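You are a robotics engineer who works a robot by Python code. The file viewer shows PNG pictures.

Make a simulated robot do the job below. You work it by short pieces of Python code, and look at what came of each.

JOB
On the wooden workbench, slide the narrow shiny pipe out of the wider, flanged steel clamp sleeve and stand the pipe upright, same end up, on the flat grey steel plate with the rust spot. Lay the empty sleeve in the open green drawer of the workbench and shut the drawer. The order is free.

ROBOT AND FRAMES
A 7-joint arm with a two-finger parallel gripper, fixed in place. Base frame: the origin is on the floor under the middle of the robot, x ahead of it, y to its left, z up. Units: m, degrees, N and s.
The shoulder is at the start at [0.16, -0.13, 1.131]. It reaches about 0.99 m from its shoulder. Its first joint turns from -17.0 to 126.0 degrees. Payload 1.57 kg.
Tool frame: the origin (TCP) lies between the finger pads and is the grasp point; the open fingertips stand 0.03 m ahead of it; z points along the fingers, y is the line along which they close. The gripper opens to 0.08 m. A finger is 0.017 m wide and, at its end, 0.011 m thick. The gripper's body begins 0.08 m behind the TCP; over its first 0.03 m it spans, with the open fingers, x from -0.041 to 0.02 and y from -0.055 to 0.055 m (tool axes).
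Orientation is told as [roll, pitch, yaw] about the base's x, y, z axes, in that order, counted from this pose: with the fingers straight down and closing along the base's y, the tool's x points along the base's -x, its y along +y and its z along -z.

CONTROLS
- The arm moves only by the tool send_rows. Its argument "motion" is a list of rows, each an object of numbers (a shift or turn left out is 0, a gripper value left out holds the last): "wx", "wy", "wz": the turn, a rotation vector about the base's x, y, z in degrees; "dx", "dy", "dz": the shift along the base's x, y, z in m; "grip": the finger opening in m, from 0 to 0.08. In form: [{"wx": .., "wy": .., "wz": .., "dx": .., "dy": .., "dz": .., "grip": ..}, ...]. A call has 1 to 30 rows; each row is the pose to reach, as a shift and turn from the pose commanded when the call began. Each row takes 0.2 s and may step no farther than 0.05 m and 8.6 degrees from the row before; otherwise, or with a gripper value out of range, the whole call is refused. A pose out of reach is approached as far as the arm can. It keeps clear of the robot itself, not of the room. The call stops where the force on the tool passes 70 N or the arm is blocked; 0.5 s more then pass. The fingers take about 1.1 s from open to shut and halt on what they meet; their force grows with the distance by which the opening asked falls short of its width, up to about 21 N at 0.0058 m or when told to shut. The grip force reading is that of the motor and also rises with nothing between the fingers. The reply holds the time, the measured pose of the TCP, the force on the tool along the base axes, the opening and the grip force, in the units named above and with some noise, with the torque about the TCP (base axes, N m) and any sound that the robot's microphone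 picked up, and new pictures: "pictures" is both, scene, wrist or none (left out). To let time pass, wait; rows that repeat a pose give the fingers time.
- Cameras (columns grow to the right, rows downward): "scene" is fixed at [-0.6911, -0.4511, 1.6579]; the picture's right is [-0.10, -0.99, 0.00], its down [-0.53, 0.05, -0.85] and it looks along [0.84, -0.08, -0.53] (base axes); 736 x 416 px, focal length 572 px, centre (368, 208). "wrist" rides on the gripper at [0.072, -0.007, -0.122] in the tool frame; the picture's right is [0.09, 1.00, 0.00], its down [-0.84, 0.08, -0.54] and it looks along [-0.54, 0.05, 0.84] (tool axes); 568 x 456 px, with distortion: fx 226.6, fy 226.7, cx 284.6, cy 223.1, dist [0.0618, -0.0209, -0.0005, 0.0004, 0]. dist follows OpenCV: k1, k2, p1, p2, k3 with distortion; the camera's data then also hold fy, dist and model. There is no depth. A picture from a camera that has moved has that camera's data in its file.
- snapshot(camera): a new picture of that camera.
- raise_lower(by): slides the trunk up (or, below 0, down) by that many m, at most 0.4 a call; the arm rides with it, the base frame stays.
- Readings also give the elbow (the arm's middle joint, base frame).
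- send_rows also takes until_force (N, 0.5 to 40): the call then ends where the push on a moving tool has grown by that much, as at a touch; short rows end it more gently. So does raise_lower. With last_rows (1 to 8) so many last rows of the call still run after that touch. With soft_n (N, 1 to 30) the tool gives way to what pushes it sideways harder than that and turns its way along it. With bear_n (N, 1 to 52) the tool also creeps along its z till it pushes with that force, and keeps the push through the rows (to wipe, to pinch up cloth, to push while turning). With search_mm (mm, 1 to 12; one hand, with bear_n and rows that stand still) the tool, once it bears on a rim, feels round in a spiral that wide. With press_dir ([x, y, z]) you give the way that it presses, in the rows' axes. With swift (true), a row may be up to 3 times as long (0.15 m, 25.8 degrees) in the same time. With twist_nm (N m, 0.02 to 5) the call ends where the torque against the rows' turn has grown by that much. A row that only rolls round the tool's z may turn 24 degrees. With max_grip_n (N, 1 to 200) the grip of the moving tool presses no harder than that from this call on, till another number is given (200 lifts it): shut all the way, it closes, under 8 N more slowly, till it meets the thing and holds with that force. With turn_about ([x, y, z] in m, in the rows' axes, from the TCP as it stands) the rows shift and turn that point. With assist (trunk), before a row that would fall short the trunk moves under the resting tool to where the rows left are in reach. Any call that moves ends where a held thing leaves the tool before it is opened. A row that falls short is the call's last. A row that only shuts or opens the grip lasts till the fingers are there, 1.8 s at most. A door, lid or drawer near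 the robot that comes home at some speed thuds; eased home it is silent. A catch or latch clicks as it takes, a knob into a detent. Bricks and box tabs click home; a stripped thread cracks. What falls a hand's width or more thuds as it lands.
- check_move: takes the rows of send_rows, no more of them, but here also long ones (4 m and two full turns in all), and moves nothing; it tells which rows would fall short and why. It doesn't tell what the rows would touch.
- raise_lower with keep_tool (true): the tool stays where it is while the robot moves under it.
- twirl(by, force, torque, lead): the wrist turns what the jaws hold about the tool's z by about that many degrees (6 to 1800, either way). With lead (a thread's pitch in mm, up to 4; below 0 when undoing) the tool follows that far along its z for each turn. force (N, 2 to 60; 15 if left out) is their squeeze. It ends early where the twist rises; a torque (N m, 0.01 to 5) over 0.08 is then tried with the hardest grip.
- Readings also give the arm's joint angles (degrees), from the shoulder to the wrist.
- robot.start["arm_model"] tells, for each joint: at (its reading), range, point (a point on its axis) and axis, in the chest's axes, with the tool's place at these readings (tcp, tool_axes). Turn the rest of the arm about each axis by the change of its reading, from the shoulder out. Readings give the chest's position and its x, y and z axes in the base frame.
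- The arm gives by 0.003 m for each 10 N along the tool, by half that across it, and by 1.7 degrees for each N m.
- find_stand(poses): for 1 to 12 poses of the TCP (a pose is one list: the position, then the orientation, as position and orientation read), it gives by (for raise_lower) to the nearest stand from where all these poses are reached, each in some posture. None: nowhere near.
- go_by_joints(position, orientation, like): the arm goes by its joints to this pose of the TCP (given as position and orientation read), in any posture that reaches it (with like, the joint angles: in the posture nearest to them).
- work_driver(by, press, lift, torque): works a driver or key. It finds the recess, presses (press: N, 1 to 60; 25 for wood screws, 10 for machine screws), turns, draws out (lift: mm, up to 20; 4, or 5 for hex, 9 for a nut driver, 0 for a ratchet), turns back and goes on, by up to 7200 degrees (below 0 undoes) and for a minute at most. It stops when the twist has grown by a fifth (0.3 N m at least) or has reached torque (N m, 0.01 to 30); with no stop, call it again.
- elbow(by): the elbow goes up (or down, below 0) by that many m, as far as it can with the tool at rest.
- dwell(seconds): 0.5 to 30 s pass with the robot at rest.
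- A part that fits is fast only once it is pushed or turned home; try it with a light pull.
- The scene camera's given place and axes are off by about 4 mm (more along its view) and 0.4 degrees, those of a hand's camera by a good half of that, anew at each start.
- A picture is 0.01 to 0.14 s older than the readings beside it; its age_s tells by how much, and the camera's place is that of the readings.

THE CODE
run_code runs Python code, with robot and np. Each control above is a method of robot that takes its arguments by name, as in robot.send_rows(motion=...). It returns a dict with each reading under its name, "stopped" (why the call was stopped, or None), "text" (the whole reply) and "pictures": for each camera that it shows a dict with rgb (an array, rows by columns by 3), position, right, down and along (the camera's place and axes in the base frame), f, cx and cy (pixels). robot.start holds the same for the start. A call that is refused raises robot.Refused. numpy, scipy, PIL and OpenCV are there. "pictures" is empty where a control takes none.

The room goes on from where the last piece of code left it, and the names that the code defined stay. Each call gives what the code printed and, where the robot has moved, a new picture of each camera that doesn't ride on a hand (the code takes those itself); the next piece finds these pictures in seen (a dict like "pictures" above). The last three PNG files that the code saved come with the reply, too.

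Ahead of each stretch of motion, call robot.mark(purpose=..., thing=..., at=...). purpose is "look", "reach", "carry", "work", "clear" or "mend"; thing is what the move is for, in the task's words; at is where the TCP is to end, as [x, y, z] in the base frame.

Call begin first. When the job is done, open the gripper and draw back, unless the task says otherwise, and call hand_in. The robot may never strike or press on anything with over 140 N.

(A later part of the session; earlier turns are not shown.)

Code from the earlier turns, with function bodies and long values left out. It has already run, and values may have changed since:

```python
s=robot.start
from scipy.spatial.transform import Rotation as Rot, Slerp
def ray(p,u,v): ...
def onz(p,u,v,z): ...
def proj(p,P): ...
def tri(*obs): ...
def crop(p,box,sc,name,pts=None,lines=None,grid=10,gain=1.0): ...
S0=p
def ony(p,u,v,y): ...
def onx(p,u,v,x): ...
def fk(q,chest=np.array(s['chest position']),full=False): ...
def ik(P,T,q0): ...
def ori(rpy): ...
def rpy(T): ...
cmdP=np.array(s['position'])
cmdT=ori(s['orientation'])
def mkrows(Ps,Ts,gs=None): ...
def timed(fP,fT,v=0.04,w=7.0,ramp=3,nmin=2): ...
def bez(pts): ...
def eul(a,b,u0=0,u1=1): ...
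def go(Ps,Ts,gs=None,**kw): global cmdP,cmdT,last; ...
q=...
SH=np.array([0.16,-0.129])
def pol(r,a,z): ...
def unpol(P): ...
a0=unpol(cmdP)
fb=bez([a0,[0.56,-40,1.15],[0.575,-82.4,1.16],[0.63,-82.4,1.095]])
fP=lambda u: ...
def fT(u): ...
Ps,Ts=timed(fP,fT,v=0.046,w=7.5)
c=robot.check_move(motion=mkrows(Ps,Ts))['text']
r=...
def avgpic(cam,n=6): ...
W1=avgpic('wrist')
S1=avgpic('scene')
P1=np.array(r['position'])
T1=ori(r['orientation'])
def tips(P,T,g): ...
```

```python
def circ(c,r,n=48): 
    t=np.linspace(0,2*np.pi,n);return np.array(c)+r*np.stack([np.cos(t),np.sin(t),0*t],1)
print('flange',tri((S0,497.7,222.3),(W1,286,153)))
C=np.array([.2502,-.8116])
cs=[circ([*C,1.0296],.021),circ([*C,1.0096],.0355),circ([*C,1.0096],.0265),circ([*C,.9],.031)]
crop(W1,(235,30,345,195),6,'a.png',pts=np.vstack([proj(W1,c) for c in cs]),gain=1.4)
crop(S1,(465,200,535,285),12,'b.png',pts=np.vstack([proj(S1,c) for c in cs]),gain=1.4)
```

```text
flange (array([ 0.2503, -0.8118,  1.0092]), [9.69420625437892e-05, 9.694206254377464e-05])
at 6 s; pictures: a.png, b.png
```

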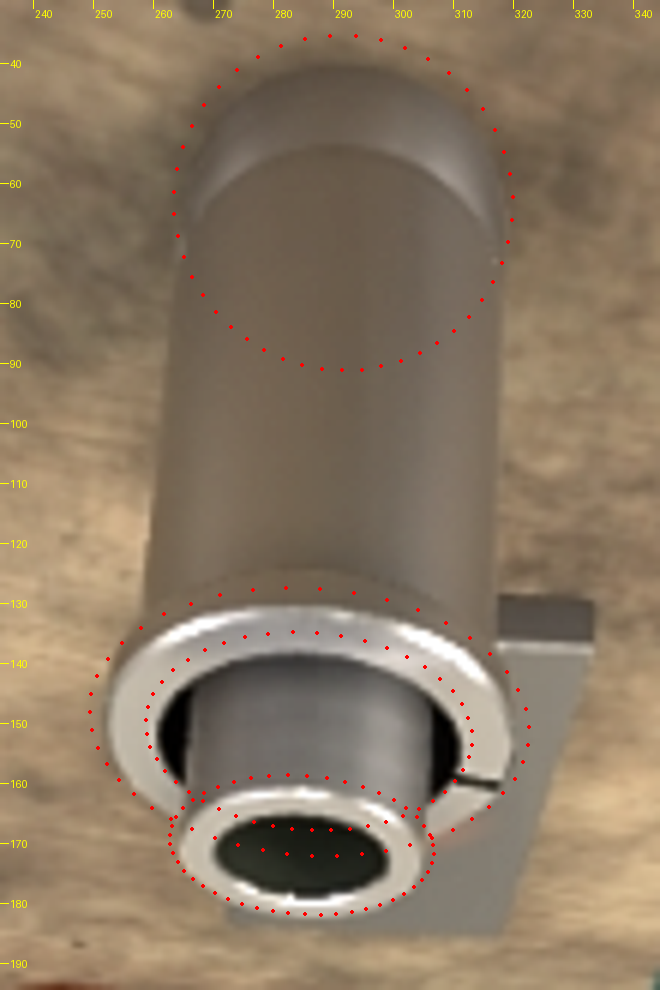

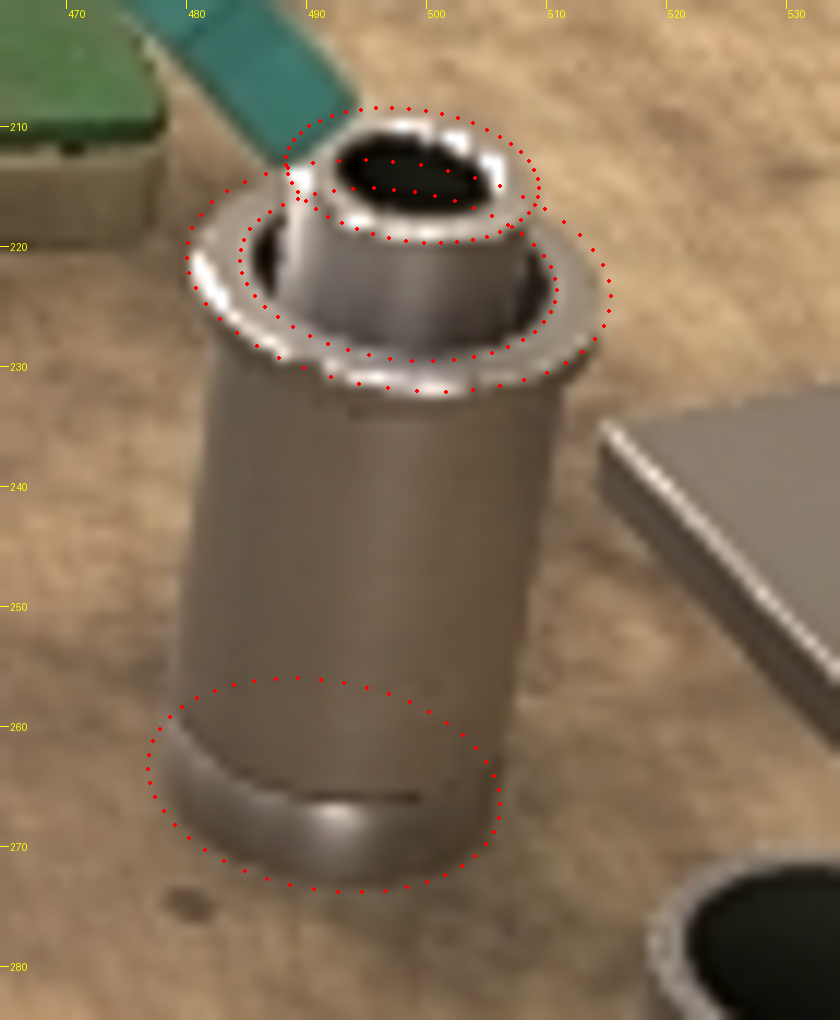

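```python
cmdP=P1.copy();cmdT=T1.copy()
yaw=-82.4;er=np.array([np.cos(np.radians(yaw)),np.sin(np.radians(yaw)),0])
G=np.array([*C,1.0415])-0.0115*er
Ps,Ts=timed(bez([cmdP,G]),eul(rpy(cmdT),[0,-40,yaw]),v=0.02,ramp=2)
gs=list(np.linspace(.08,.062,len(Ps)+1)[1:])
r=go(Ps,Ts,gs)
W2=avgpic('wrist');S2=avgpic('scene')
cs=[circ([*C,1.0296],.0195),circ([*C,1.0096],.033)]
crop(W2,(185,100,385,270),6,'a.png',pts=np.vstack([proj(W2,c) for c in cs]),gain=1.4)
crop(S2,(455,180,535,285),10,'b.png',gain=1.4)
print(G)
```

```text
time: 7.3
position: [0.2485, -0.8013, 1.0424]
orientation: [-0.2, -39.8, -82.5]
wrist_force: [-0.2, -0.4, 0.0]
moment: [-0.02, -0.01, -0.02]
gripper_width: 0.062
gripper_force: 0.0
joint angles: [78.9, 33.7, -4.7, 102.3, 25.0, 4.7, -23.5]
elbow: [0.2061, -0.3825, 1.4428]
joints allow a turn about the tool's z of: [240.0, -240.0]
trunk travel left (down, up): [-0.706, 0.084]
chest position: [0.1601, -0.002, 1.1313]
chest axes: [[1.0, 0.0, -0.0002], [0.0, 1.0, 0.0006], [0.0002, -0.0006, 1.0]]
[ 0.2487 -0.8002  1.0415]
at 7 s; pictures: scene, a.png, b.png
```

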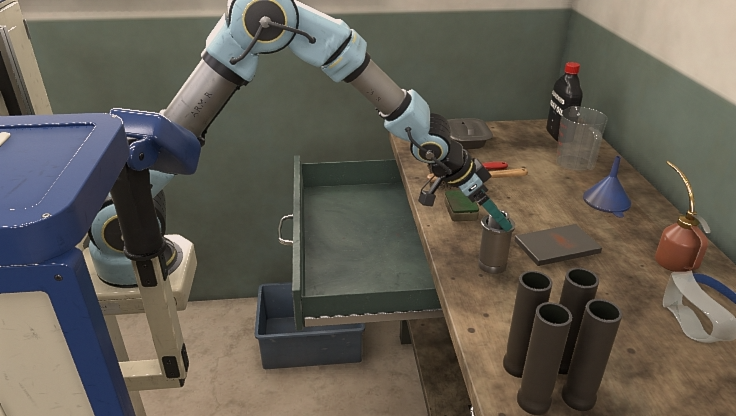

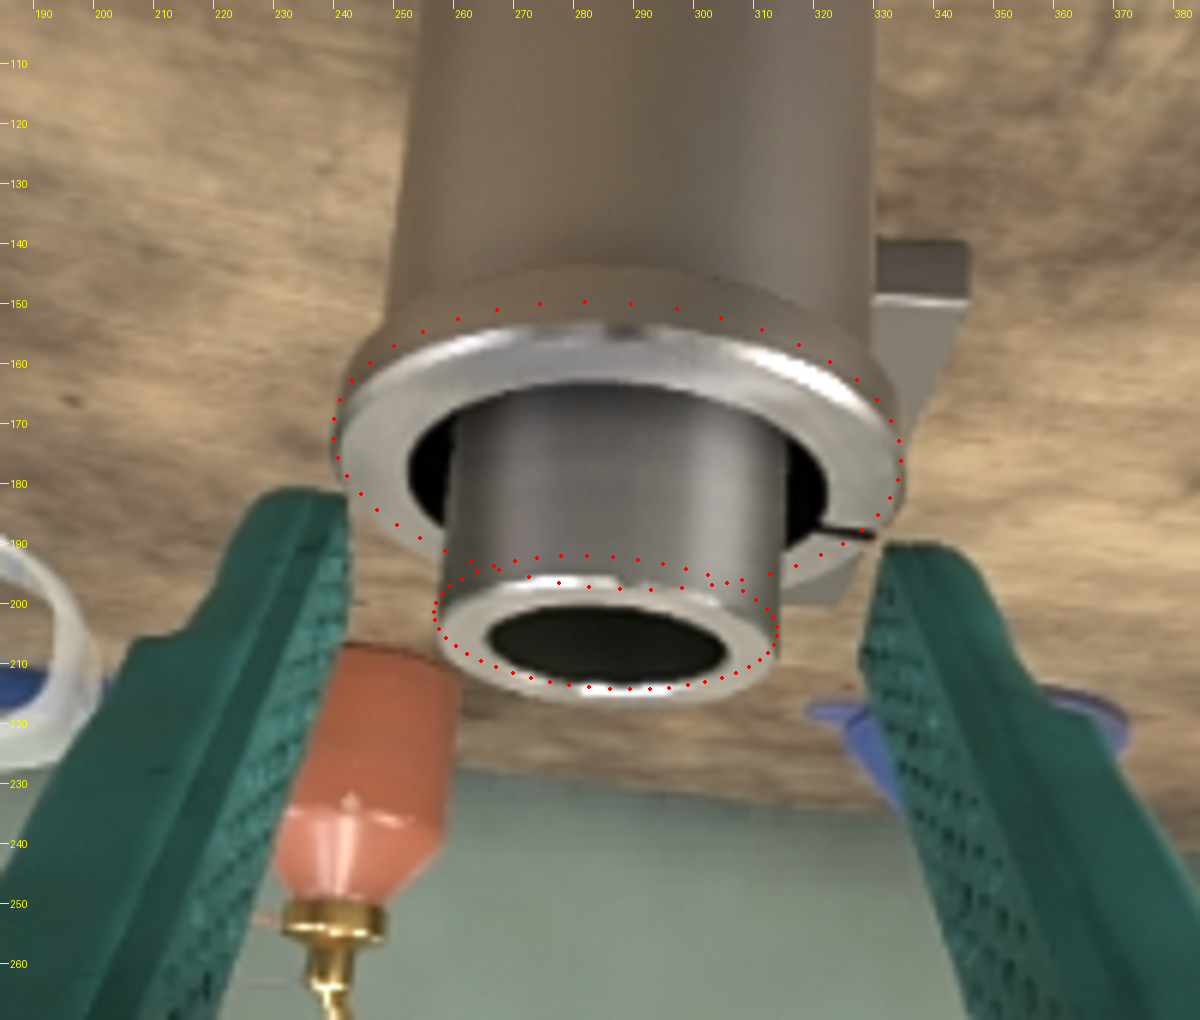

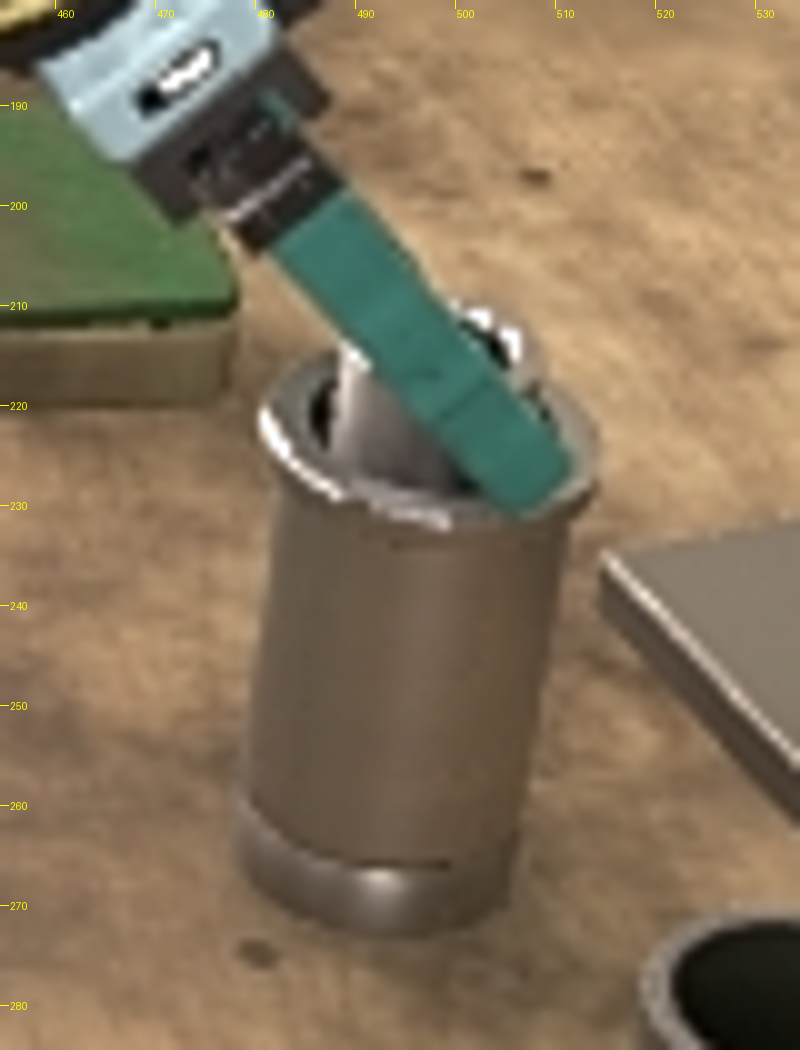

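```python
r=go([cmdP],[cmdT],[0.0])
if 0.033<r['gripper_width']<0.042 and np.linalg.norm(r['wrist_force'])<6:
    U=G+[0,0,0.135]
    robot.mark(purpose='work',thing='narrow shiny pipe, slid out of the clamp sleeve',at=U.tolist())
    Ps,Ts=timed(bez([cmdP,U]),lambda u:cmdT,v=0.018,ramp=3)
    r=go(Ps,Ts)
W3=avgpic('wrist');S3=avgpic('scene')
crop(W3,(0,0,568,456),2,'a.png',grid=50)
crop(S3,(440,110,620,290),6,'b.png',gain=1.4)
```

```text
time: 8.6
position: [0.2487, -0.8002, 1.0428]
orientation: [-0.2, -40.2, -82.5]
wrist_force: [-0.5, -0.3, 0.7]
mean force: [-0.43, -0.18, 0.02]
moment: [-0.02, 0.04, -0.01]
gripper_width: 0.0393
gripper_force: 21.0
joint angles: [79.2, 33.6, -4.2, 102.6, 25.0, 4.0, -23.6]
elbow: [0.2052, -0.3773, 1.4436]
joints allow a turn about the tool's z of: [240.0, -240.0]
trunk travel left (down, up): [-0.706, 0.084]
chest position: [0.1601, -0.002, 1.1313]
chest axes: [[1.0, 0.0001, -0.0003], [-0.0001, 1.0, 0.0005], [0.0003, -0.0005, 1.0]]
time: 11.0
position: [0.2497, -0.8009, 1.1766]
orientation: [0.0, -39.9, -82.6]
wrist_force: [0.2, 0.2, -6.8]
moment: [0.1, -0.01, -0.01]
gripper_width: 0.0393
gripper_force: 20.9
joint angles: [67.5, 24.9, -20.1, 94.3, 21.7, 23.3, -17.2]
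elbow: [0.2259, -0.3205, 1.4801]
joints allow a turn about the tool's z of: [220.0, -220.0]
trunk travel left (down, up): [-0.706, 0.084]
chest position: [0.1602, -0.0022, 1.1314]
chest axes: [[1.0, 0.0, -0.0003], [0.0, 1.0, 0.0007], [0.0003, -0.0007, 1.0]]
at 11 s; pictures: scene, a.png, b.png
```

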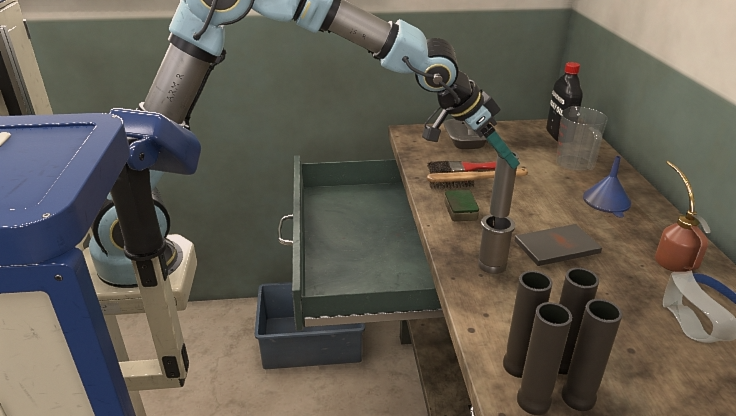

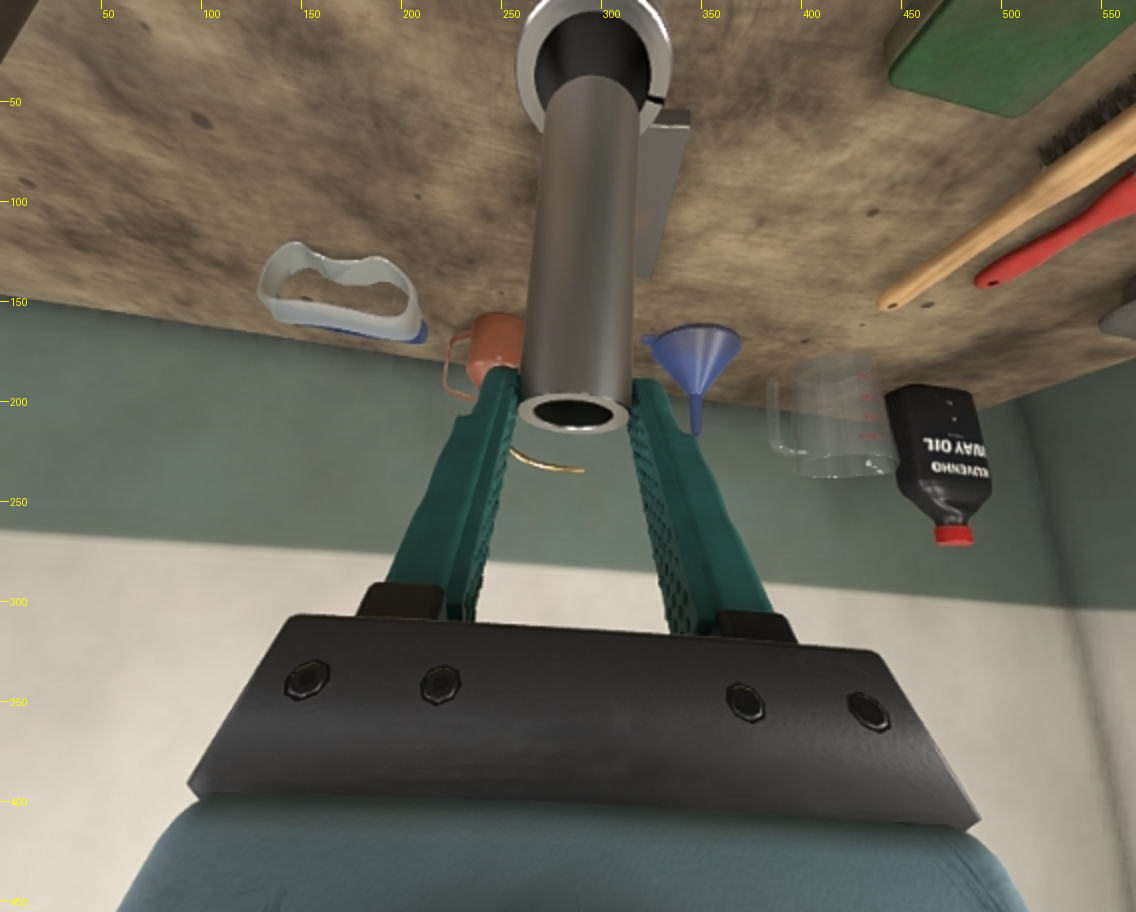

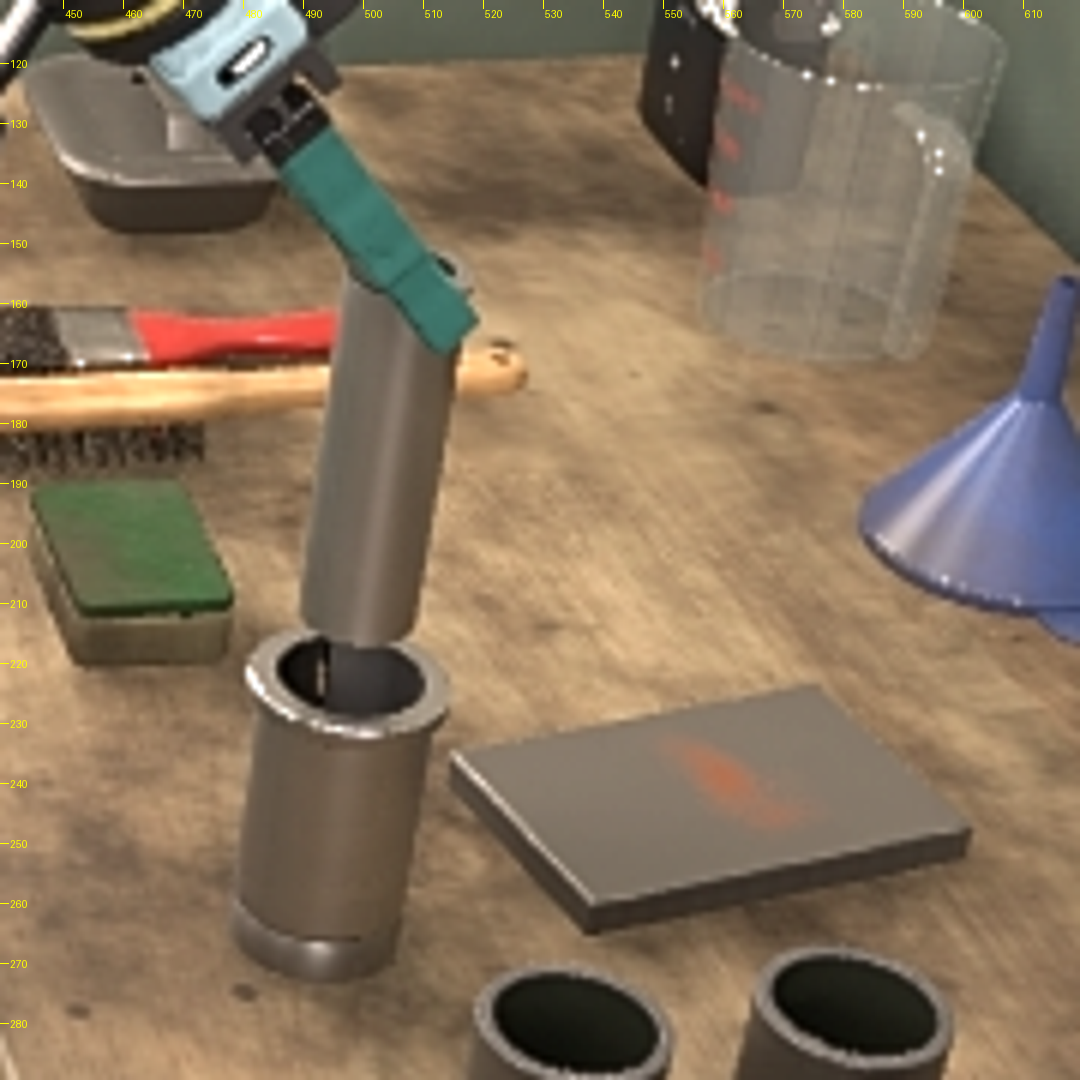

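```python
PL=np.array([.302,-.976,0])
E=PL-0.0115*er+[0,0,1.064]
d=E-cmdP
Ps,Ts=timed(bez([cmdP,cmdP+[.6*d[0],.6*d[1],0.003],[E[0],E[1],1.15],E]),lambda u:cmdT,v=0.025,ramp=3)
c=robot.check_move(motion=mkrows(Ps+[E-[0,0,.014]],Ts+[cmdT]))['text'];print(len(Ps),c)
if c.startswith('every row'):
    robot.mark(purpose='carry',thing='narrow shiny pipe, to stand on the grey steel plate',at=[float(E[0]),float(E[1]),1.055])
    r=go(Ps,Ts)
    W4=avgpic('wrist');S4=avgpic('scene')
    cs=[circ([PL[0],PL[1],.913],.0197)]
    crop(W4,(0,0,568,456),2,'a.png',grid=50,pts=proj(W4,cs[0]))
    crop(S4,(460,130,620,290),6,'b.png',gain=1.4,pts=proj(S4,cs[0]))
```

```text
13 every row is in reach
time: 14.6
position: [0.3012, -0.965, 1.0641]
orientation: [-0.1, -40.0, -82.5]
wrist_force: [0.3, 0.6, -6.1]
moment: [0.08, 0.0, -0.02]
gripper_width: 0.0393
gripper_force: 20.9
joint angles: [71.9, 56.6, -18.6, 55.0, 23.1, 30.7, -10.0]
elbow: [0.261, -0.4736, 1.321]
joints allow a turn about the tool's z of: [200.0, -200.0]
trunk travel left (down, up): [-0.706, 0.084]
chest position: [0.1609, -0.0015, 1.1301]
chest axes: [[1.0, 0.0, -0.0004], [0.0, 1.0, 0.001], [0.0004, -0.001, 1.0]]
at 15 s; pictures: scene, a.png, b.png
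```

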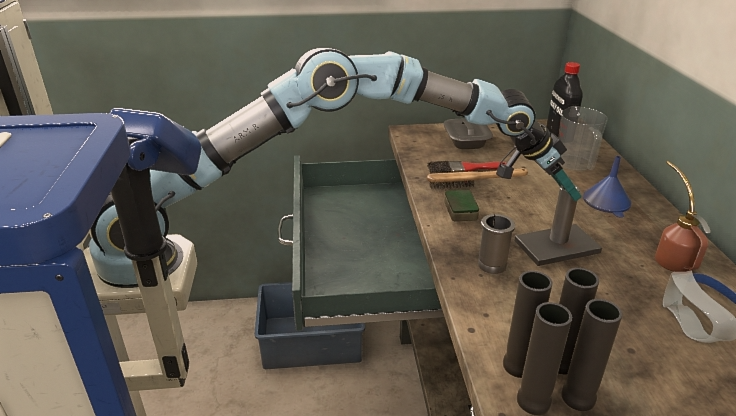

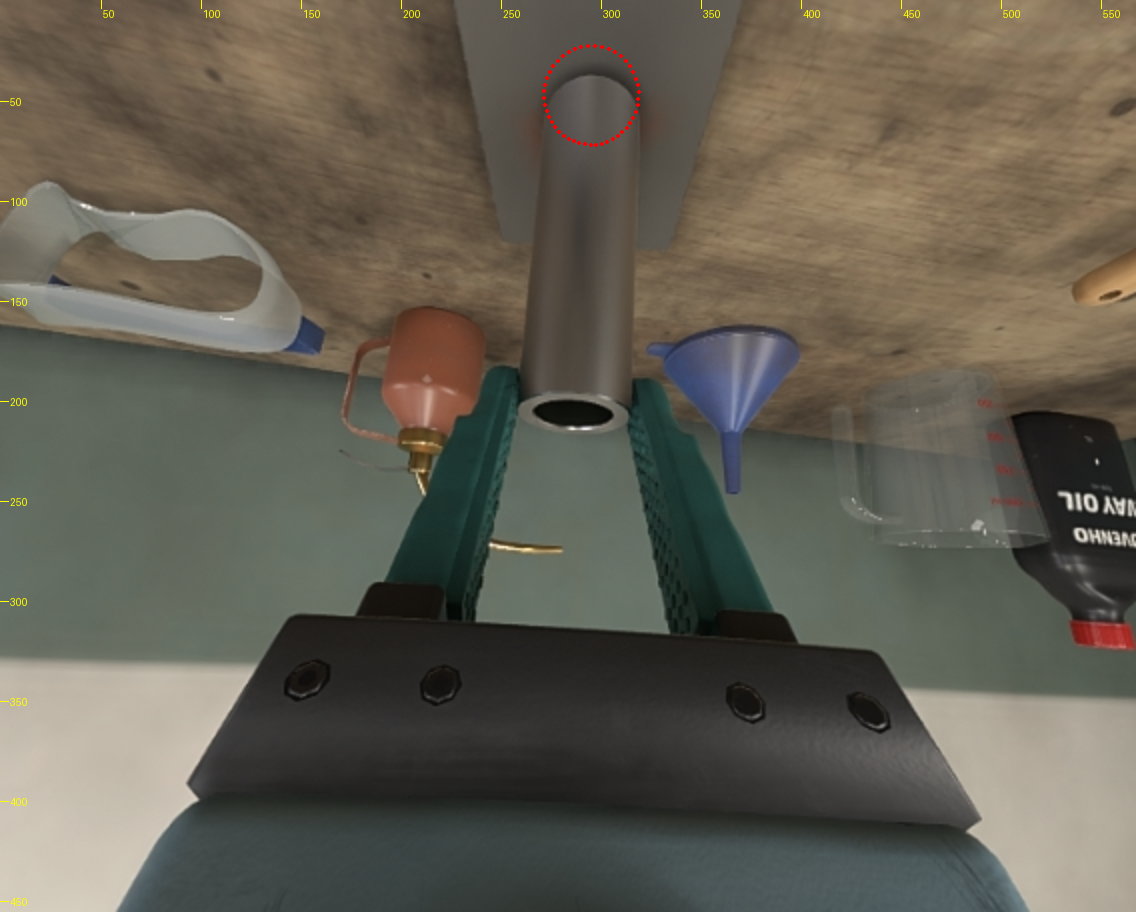

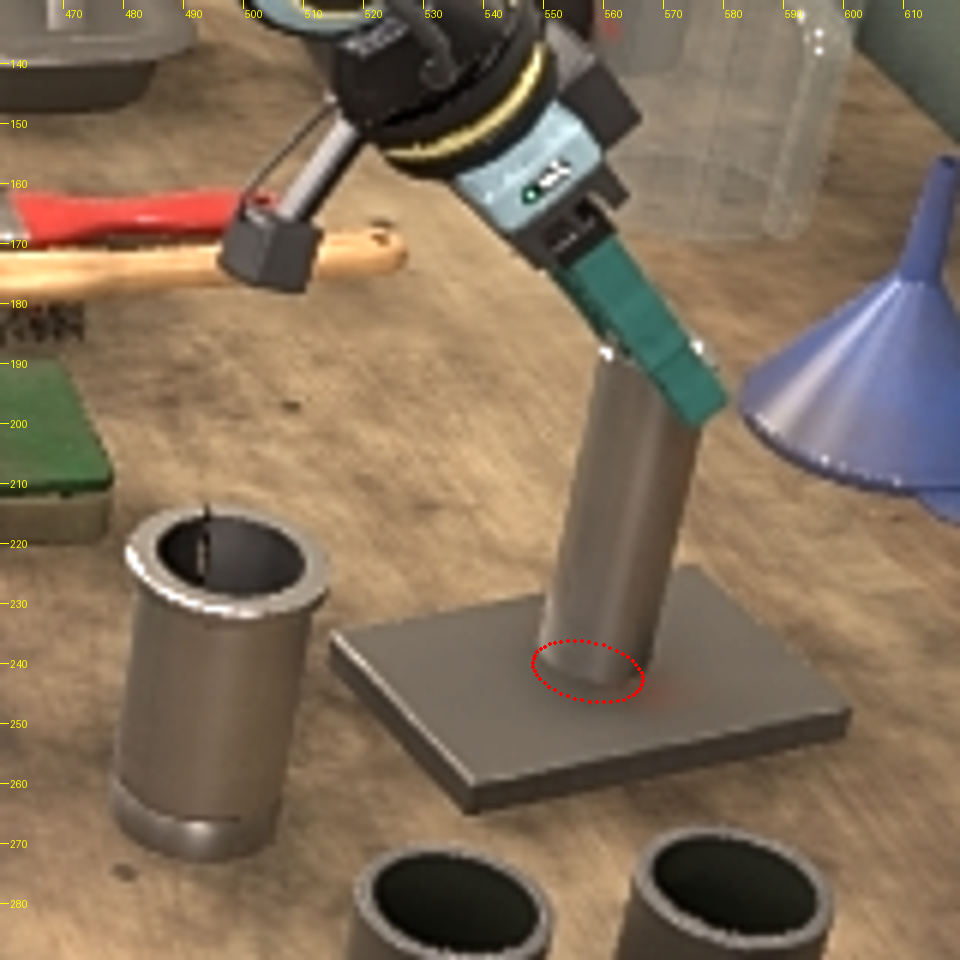

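```python
Ps=[cmdP-[0,0,z] for z in (.003,.0055,.0075,.009,.0105,.012,.0135,.015)]
r=go(Ps,[cmdT]*len(Ps),until_force=5)
W5=avgpic('wrist');S5=avgpic('scene')
crop(W5,(0,0,568,456),2,'a.png',grid=50)
crop(S5,(460,130,620,290),6,'b.png',gain=1.4)
```

```text
time: 16.3
position: [0.3009, -0.9655, 1.059]
orientation: [-0.1, -40.2, -82.5]
wrist_force: [-0.7, 0.4, -4.6]
moment: [0.02, 0.03, -0.02]
gripper_width: 0.0393
gripper_force: 21.2
joint angles: [72.0, 56.7, -18.3, 55.9, 23.2, 29.7, -10.3]
elbow: [0.2573, -0.4738, 1.321]
joints allow a turn about the tool's z of: [200.0, -200.0]
trunk travel left (down, up): [-0.706, 0.084]
chest position: [0.1609, -0.0014, 1.1301]
chest axes: [[1.0, 0.0, -0.0004], [0.0, 1.0, 0.0009], [0.0004, -0.0009, 1.0]]
stopped in row 6: the force on the tool changed by as much as was asked; the commanded pose now lies on the row's line, as far along as the tool got
STOPPED stopped in row 6: the force on the tool changed by as much as was asked; the commanded pose now lies on the row's line, as far along as the tool got
at 16 s; pictures: scene, a.png, b.png
```

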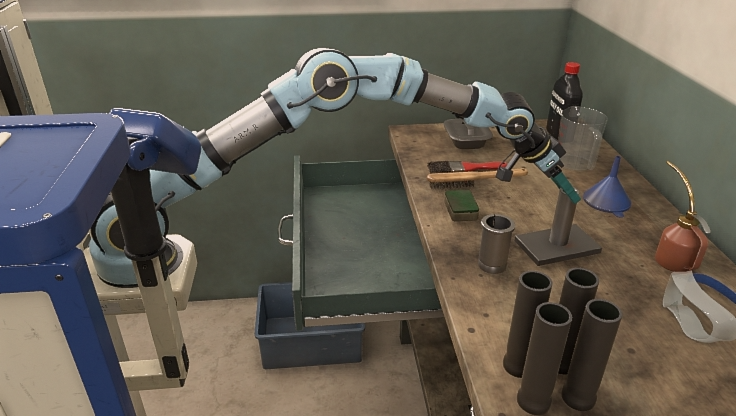

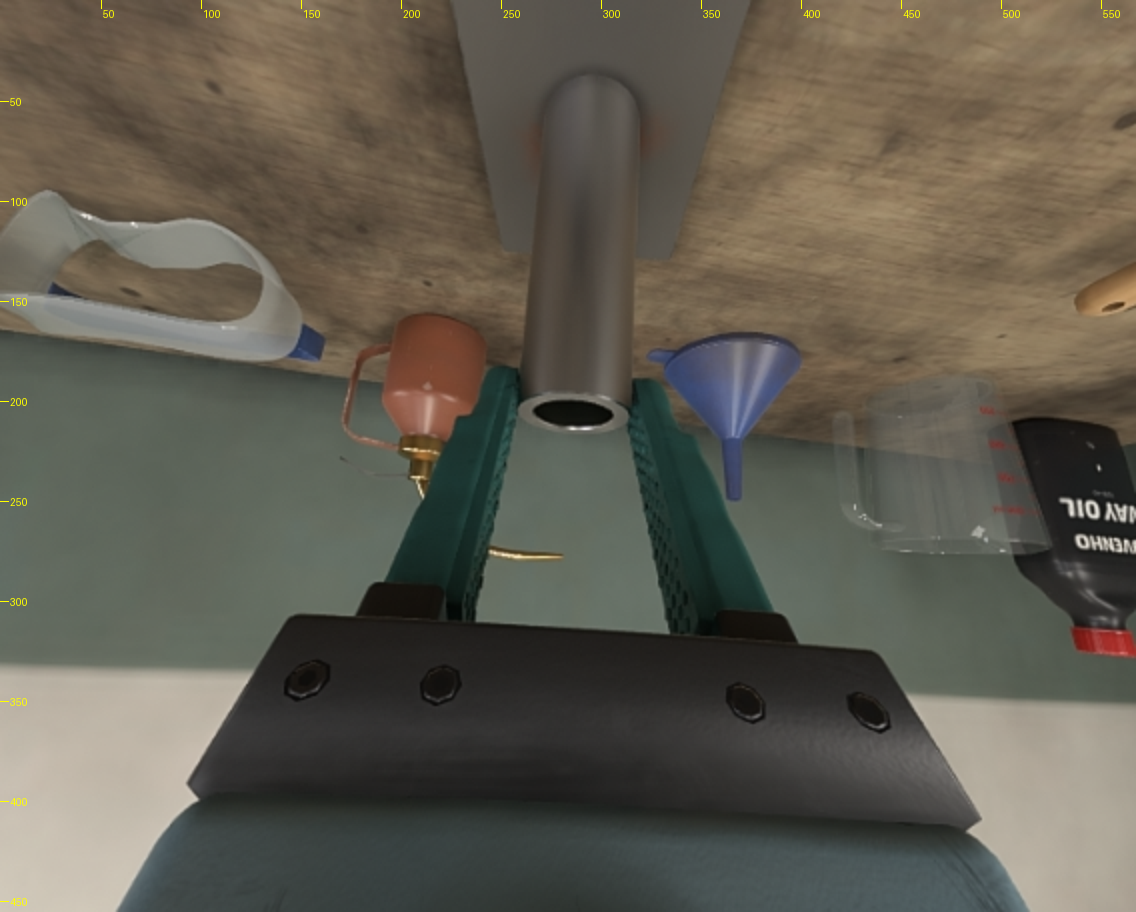

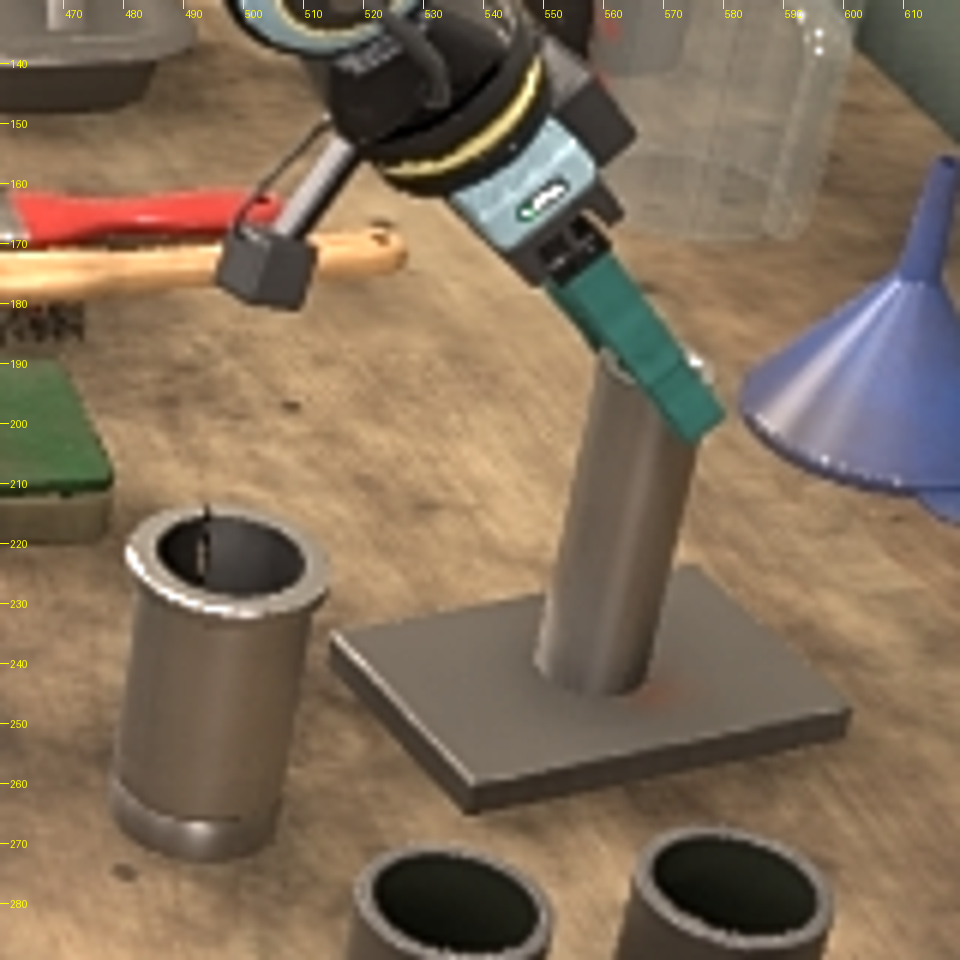

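```python
cs=[circ([*C,1.0096],.033),circ([*C,1.0096],.0245)]
crop(W3,(235,0,365,100),8,'a.png',pts=np.vstack([proj(W3,c) for c in cs]),gain=1.4)
crop(S5,(465,200,535,285),12,'b.png',pts=np.vstack([proj(S5,c) for c in cs]),gain=1.4)
Tg=ori([0,-60,yaw]); G2=np.array([*C,0.959])-0.010*Tg[:,2]
a0=unpol(cmdP);a1=unpol(G2);print(a0,a1)
fb=bez([a0,[0.775,-80.6,1.115],[0.60,a1[1],1.125],[a1[0]-.10*.866,a1[1],a1[2]+.05],a1])
Ps,Ts=timed(lambda u:pol(*fb(u)),eul(rpy(cmdT),[0,-60,yaw],.08,.8),v=0.025,w=4,ramp=3)
for P,T in zip(Ps,Ts):
    tip=P+T@[.0085,0,.03]-[*C,0];cam=P+T@[.09,0,-.135]-[*C,0]
    print(P,'tip rad %.3f lat %.3f z %.3f'%(tip@er,tip@Tg[:,1],tip[2]),'cam rad %.3f z %.3f'%(cam@er,cam[2]))
print(robot.check_move(motion=mkrows(Ps,Ts))['text'])
```

```text
[  0.8483 -80.4389   1.059 ] [  0.6799 -82.4734   0.964 ]
[ 0.3002 -0.9623  1.0614] tip rad 0.169 lat 0.030 z 1.033 cam rad 0.000 z 1.106
[ 0.298  -0.9522  1.0681] tip rad 0.159 lat 0.029 z 1.040 cam rad -0.010 z 1.113
[ 0.2936 -0.9344  1.0773] tip rad 0.140 lat 0.027 z 1.049 cam rad -0.029 z 1.121
[ 0.2878 -0.912   1.0857] tip rad 0.118 lat 0.024 z 1.058 cam rad -0.053 z 1.125
[ 0.2817 -0.8888  1.0915] tip rad 0.095 lat 0.021 z 1.064 cam rad -0.078 z 1.127
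[ 0.2753 -0.8653  1.0947] tip rad 0.072 lat 0.018 z 1.068 cam rad -0.103 z 1.126
[ 0.2689 -0.8415  1.0952] tip rad 0.048 lat 0.015 z 1.069 cam rad -0.128 z 1.121
[ 0.2625 -0.8179  1.0924] tip rad 0.025 lat 0.011 z 1.066 cam rad -0.153 z 1.114
[ 0.2564 -0.7951  1.0856] tip rad 0.002 lat 0.008 z 1.060 cam rad -0.177 z 1.101
[ 0.2507 -0.7746  1.0734] tip rad -0.018 lat 0.005 z 1.049 cam rad -0.199 z 1.083
[ 0.2463 -0.7595  1.0547] tip rad -0.032 lat 0.003 z 1.031 cam rad -0.214 z 1.057
[ 0.2439 -0.7547  1.0309] tip rad -0.036 lat 0.001 z 1.008 cam rad -0.219 z 1.026
[ 0.2439 -0.7608  1.0073] tip rad -0.029 lat 0.000 z 0.985 cam rad -0.213 z 0.997
[ 0.2454 -0.7745  0.9869] tip rad -0.016 lat 0.000 z 0.965 cam rad -0.199 z 0.976
[ 0.2473 -0.7895  0.9731] tip rad -0.001 lat 0.000 z 0.951 cam rad -0.184 z 0.963
[ 0.2486 -0.7995  0.9661] tip rad 0.010 lat 0.000 z 0.944 cam rad -0.174 z 0.956
[ 0.2491 -0.803   0.964 ] tip rad 0.013 lat 0.000 z 0.942 cam rad -0.171 z 0.954
every row is in reach
at 16 s; pictures: scene, a.png, b.png
```

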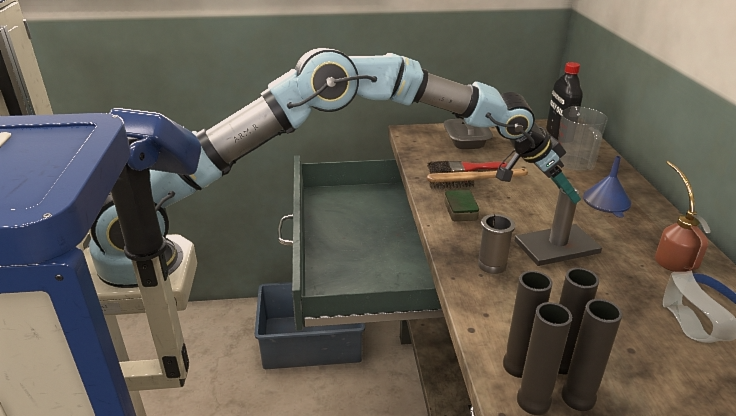

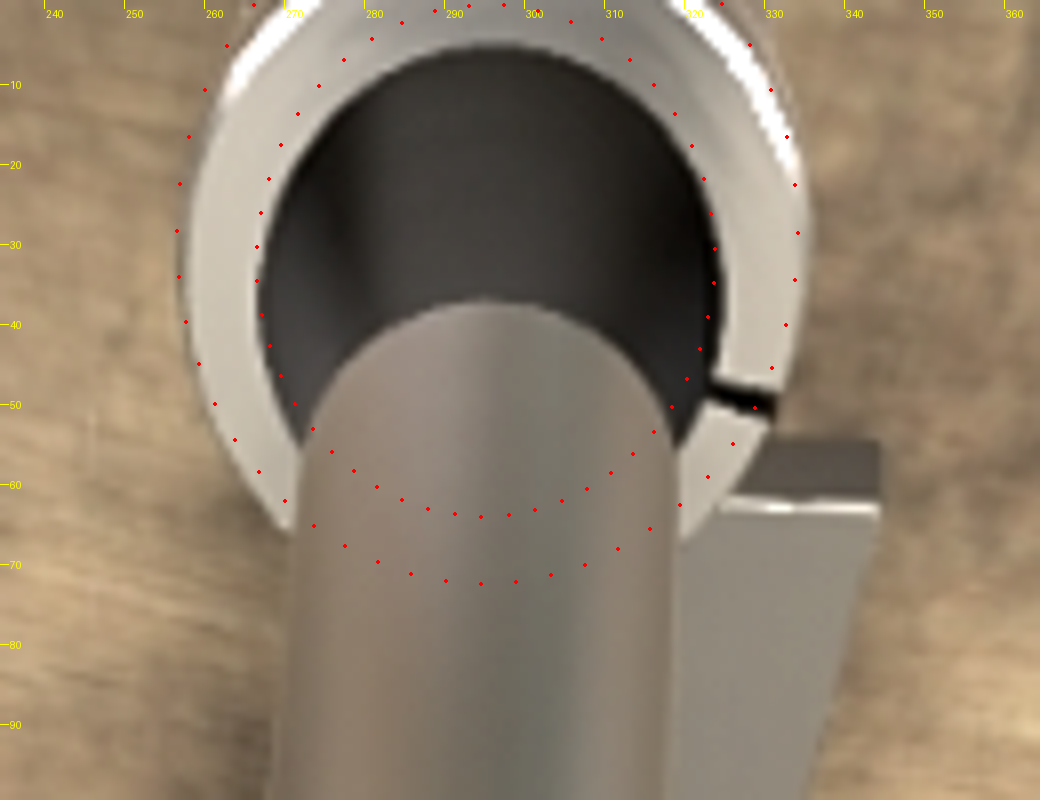

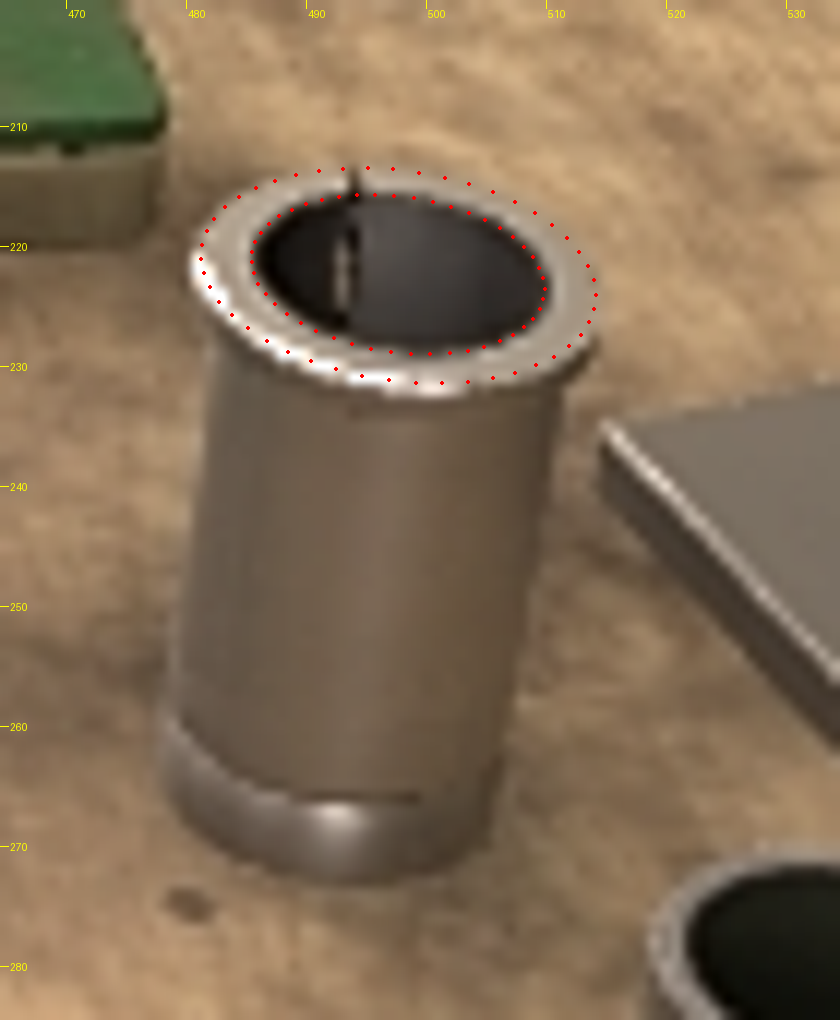

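```python
robot.mark(purpose='clear',thing='narrow shiny pipe',at=cmdP.tolist())
r=go([cmdP],[cmdT],[0.062])
robot.mark(purpose='reach',thing='flanged steel clamp sleeve',at=G2.tolist())
pre=np.array([a1[0]-.045,a1[1],a1[2]+.05])
fb=bez([a0,[0.79,-80.5,1.105],[0.64,a1[1],1.11],pre])
Ps,Ts=timed(lambda u:pol(*fb(u)),eul(rpy(cmdT),[0,-60,yaw],.08,.95),v=0.028,w=4,ramp=2)
r=go(Ps,Ts,[.07]+[.08]*(len(Ps)-1))
print(cmdP)
W6=avgpic('wrist');S6=avgpic('scene')
cs=[circ([*C,1.0096],.033),circ([*C,.9],.029)]
crop(W6,(0,0,568,456),2,'a.png',grid=50,pts=np.vstack([proj(W6,c) for c in cs]))
crop(S6,(380,110,620,290),5,'b.png',gain=1.4)
```

```text
time: 17.5
position: [0.3004, -0.9668, 1.0572]
orientation: [-0.1, -40.2, -82.5]
wrist_force: [0.6, 0.4, 0.5]
mean force: [-0.08, -0.08, -0.28]
moment: [0.0, 0.04, 0.0]
gripper_width: 0.0621
gripper_force: 0.1
joint angles: [72.0, 56.9, -18.2, 55.7, 23.2, 29.7, -10.3]
elbow: [0.2585, -0.4761, 1.3199]
joints allow a turn about the tool's z of: [200.0, -200.0]
trunk travel left (down, up): [-0.706, 0.084]
chest position: [0.1608, -0.0012, 1.1301]
chest axes: [[1.0, 0.0, -0.0003], [0.0, 1.0, 0.0007], [0.0003, -0.0007, 1.0]]
time: 20.3
position: [0.2443, -0.7599, 1.0114]
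orientation: [-0.2, -59.8, -82.3]
wrist_force: [-0.1, 0.4, -0.4]
moment: [-0.02, 0.0, 0.03]
gripper_width: 0.0801
gripper_force: 0.1
joint angles: [96.9, 36.3, 17.5, 121.9, 8.5, -37.5, -15.8]
elbow: [0.138, -0.4013, 1.4362]
joints allow a turn about the tool's z of: [220.0, -290.0]
trunk travel left (down, up): [-0.706, 0.084]
chest position: [0.1599, 0.0008, 1.1302]
chest axes: [[1.0, 0.0, -0.0002], [0.0, 1.0, 0.0005], [0.0002, -0.0005, 1.0]]
[ 0.2432 -0.7584  1.014 ]
at 20 s; pictures: scene, a.png, b.png
```

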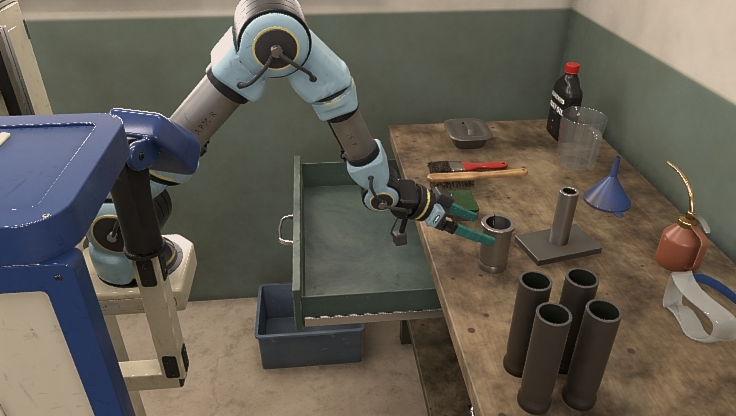

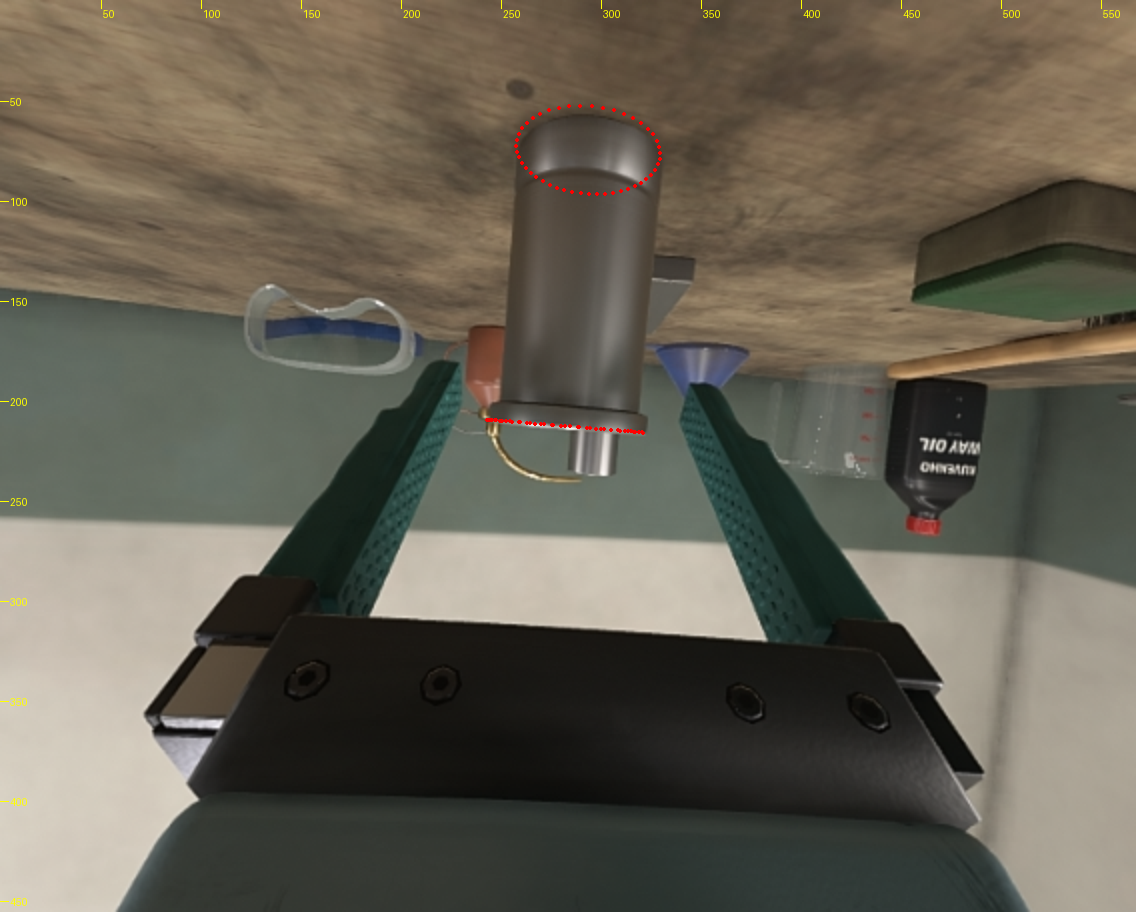

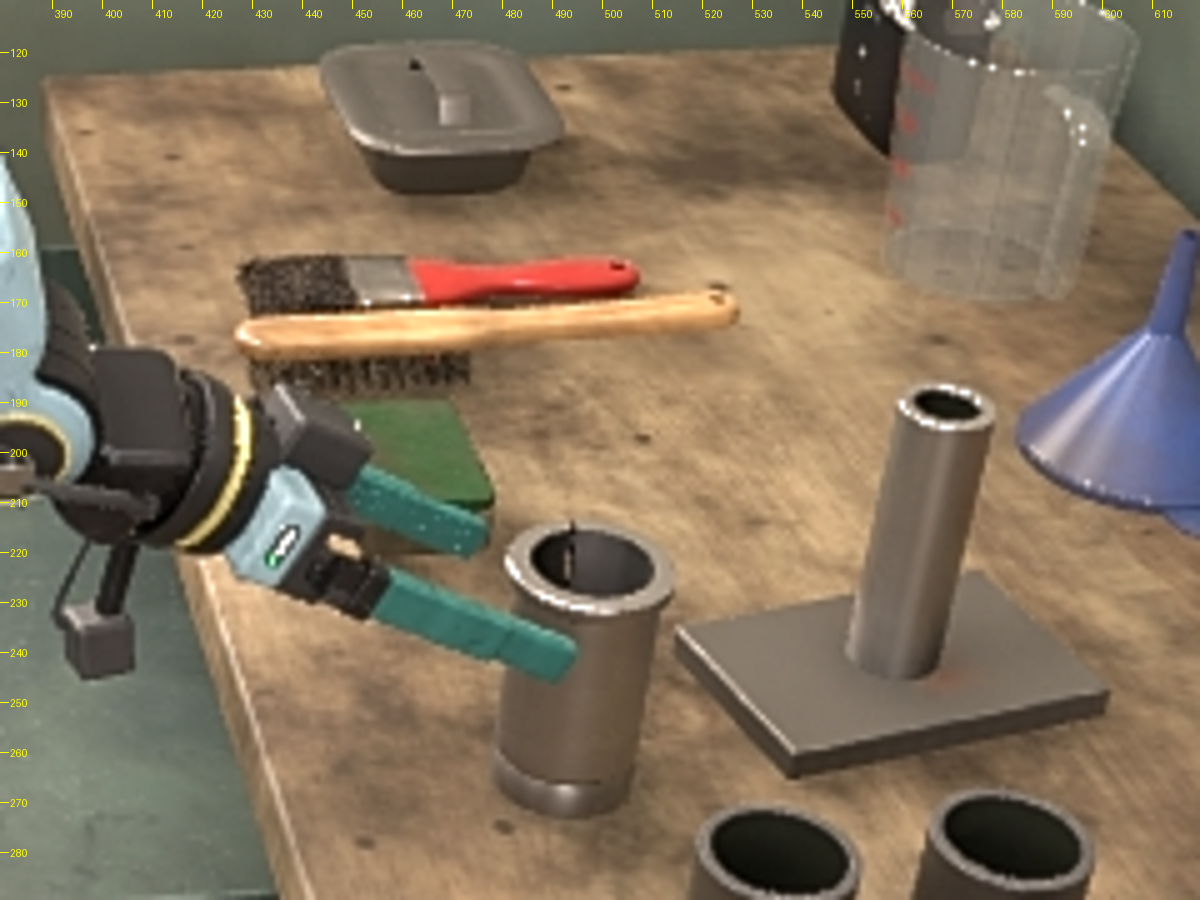

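```python
def sync():
    global cmdP,cmdT
    cmdP,cmdT=np.array(last['position']),ori(last['orientation'])
sync()
G2=np.array([.2505,-.8120,0.959])-0.010*Tg[:,2]
Ps,Ts=timed(bez([cmdP,G2-0.025*Tg[:,2],G2]),eul(rpy(cmdT),[0,-60,yaw]),v=0.022,ramp=2)
r=go(Ps,Ts)
if np.linalg.norm(r['wrist_force'])<3 and np.linalg.norm(np.array(r['position'])-G2)<.004:
    r=go([cmdP],[cmdT],[0.0])
print(G2)
W7=avgpic('wrist');S7=avgpic('scene')
crop(W7,(0,0,568,456),2,'a.png',grid=50,pts=np.vstack([proj(W7,c) for c in cs]))
crop(S7,(380,110,620,290),5,'b.png',gain=1.4)
```

```text
time: 21.9
position: [0.2472, -0.8034, 0.9657]
orientation: [0.7, -59.9, -83.1]
wrist_force: [0.2, 0.1, -0.3]
moment: [0.03, -0.01, 0.02]
gripper_width: 0.0801
gripper_force: 0.1
joint angles: [96.6, 45.7, 17.6, 113.0, 7.7, -37.8, -17.4]
elbow: [0.1324, -0.4428, 1.3855]
joints allow a turn about the tool's z of: [230.0, -290.0]
trunk travel left (down, up): [-0.706, 0.084]
chest position: [0.1604, 0.0002, 1.1316]
chest axes: [[1.0, 0.0, -0.0002], [0.0, 1.0, 0.0006], [0.0002, -0.0006, 1.0]]
time: 23.1
position: [0.248, -0.8022, 0.9657]
orientation: [0.6, -60.1, -82.8]
wrist_force: [2.1, 0.6, -0.3]
mean force: [0.96, 1.01, -0.23]
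moment: [-0.04, -0.02, 0.06]
gripper_width: 0.0591
gripper_force: 21.3
joint angles: [96.7, 45.8, 17.7, 113.2, 7.3, -38.3, -17.4]
elbow: [0.1324, -0.4428, 1.3855]
joints allow a turn about the tool's z of: [230.0, -290.0]
trunk travel left (down, up): [-0.706, 0.084]
chest position: [0.1605, 0.0002, 1.1316]
chest axes: [[1.0, 0.0, -0.0003], [0.0, 1.0, 0.0005], [0.0003, -0.0005, 1.0]]
[ 0.2494 -0.8034  0.964 ]
at 23 s; pictures: scene, a.png, b.png
```

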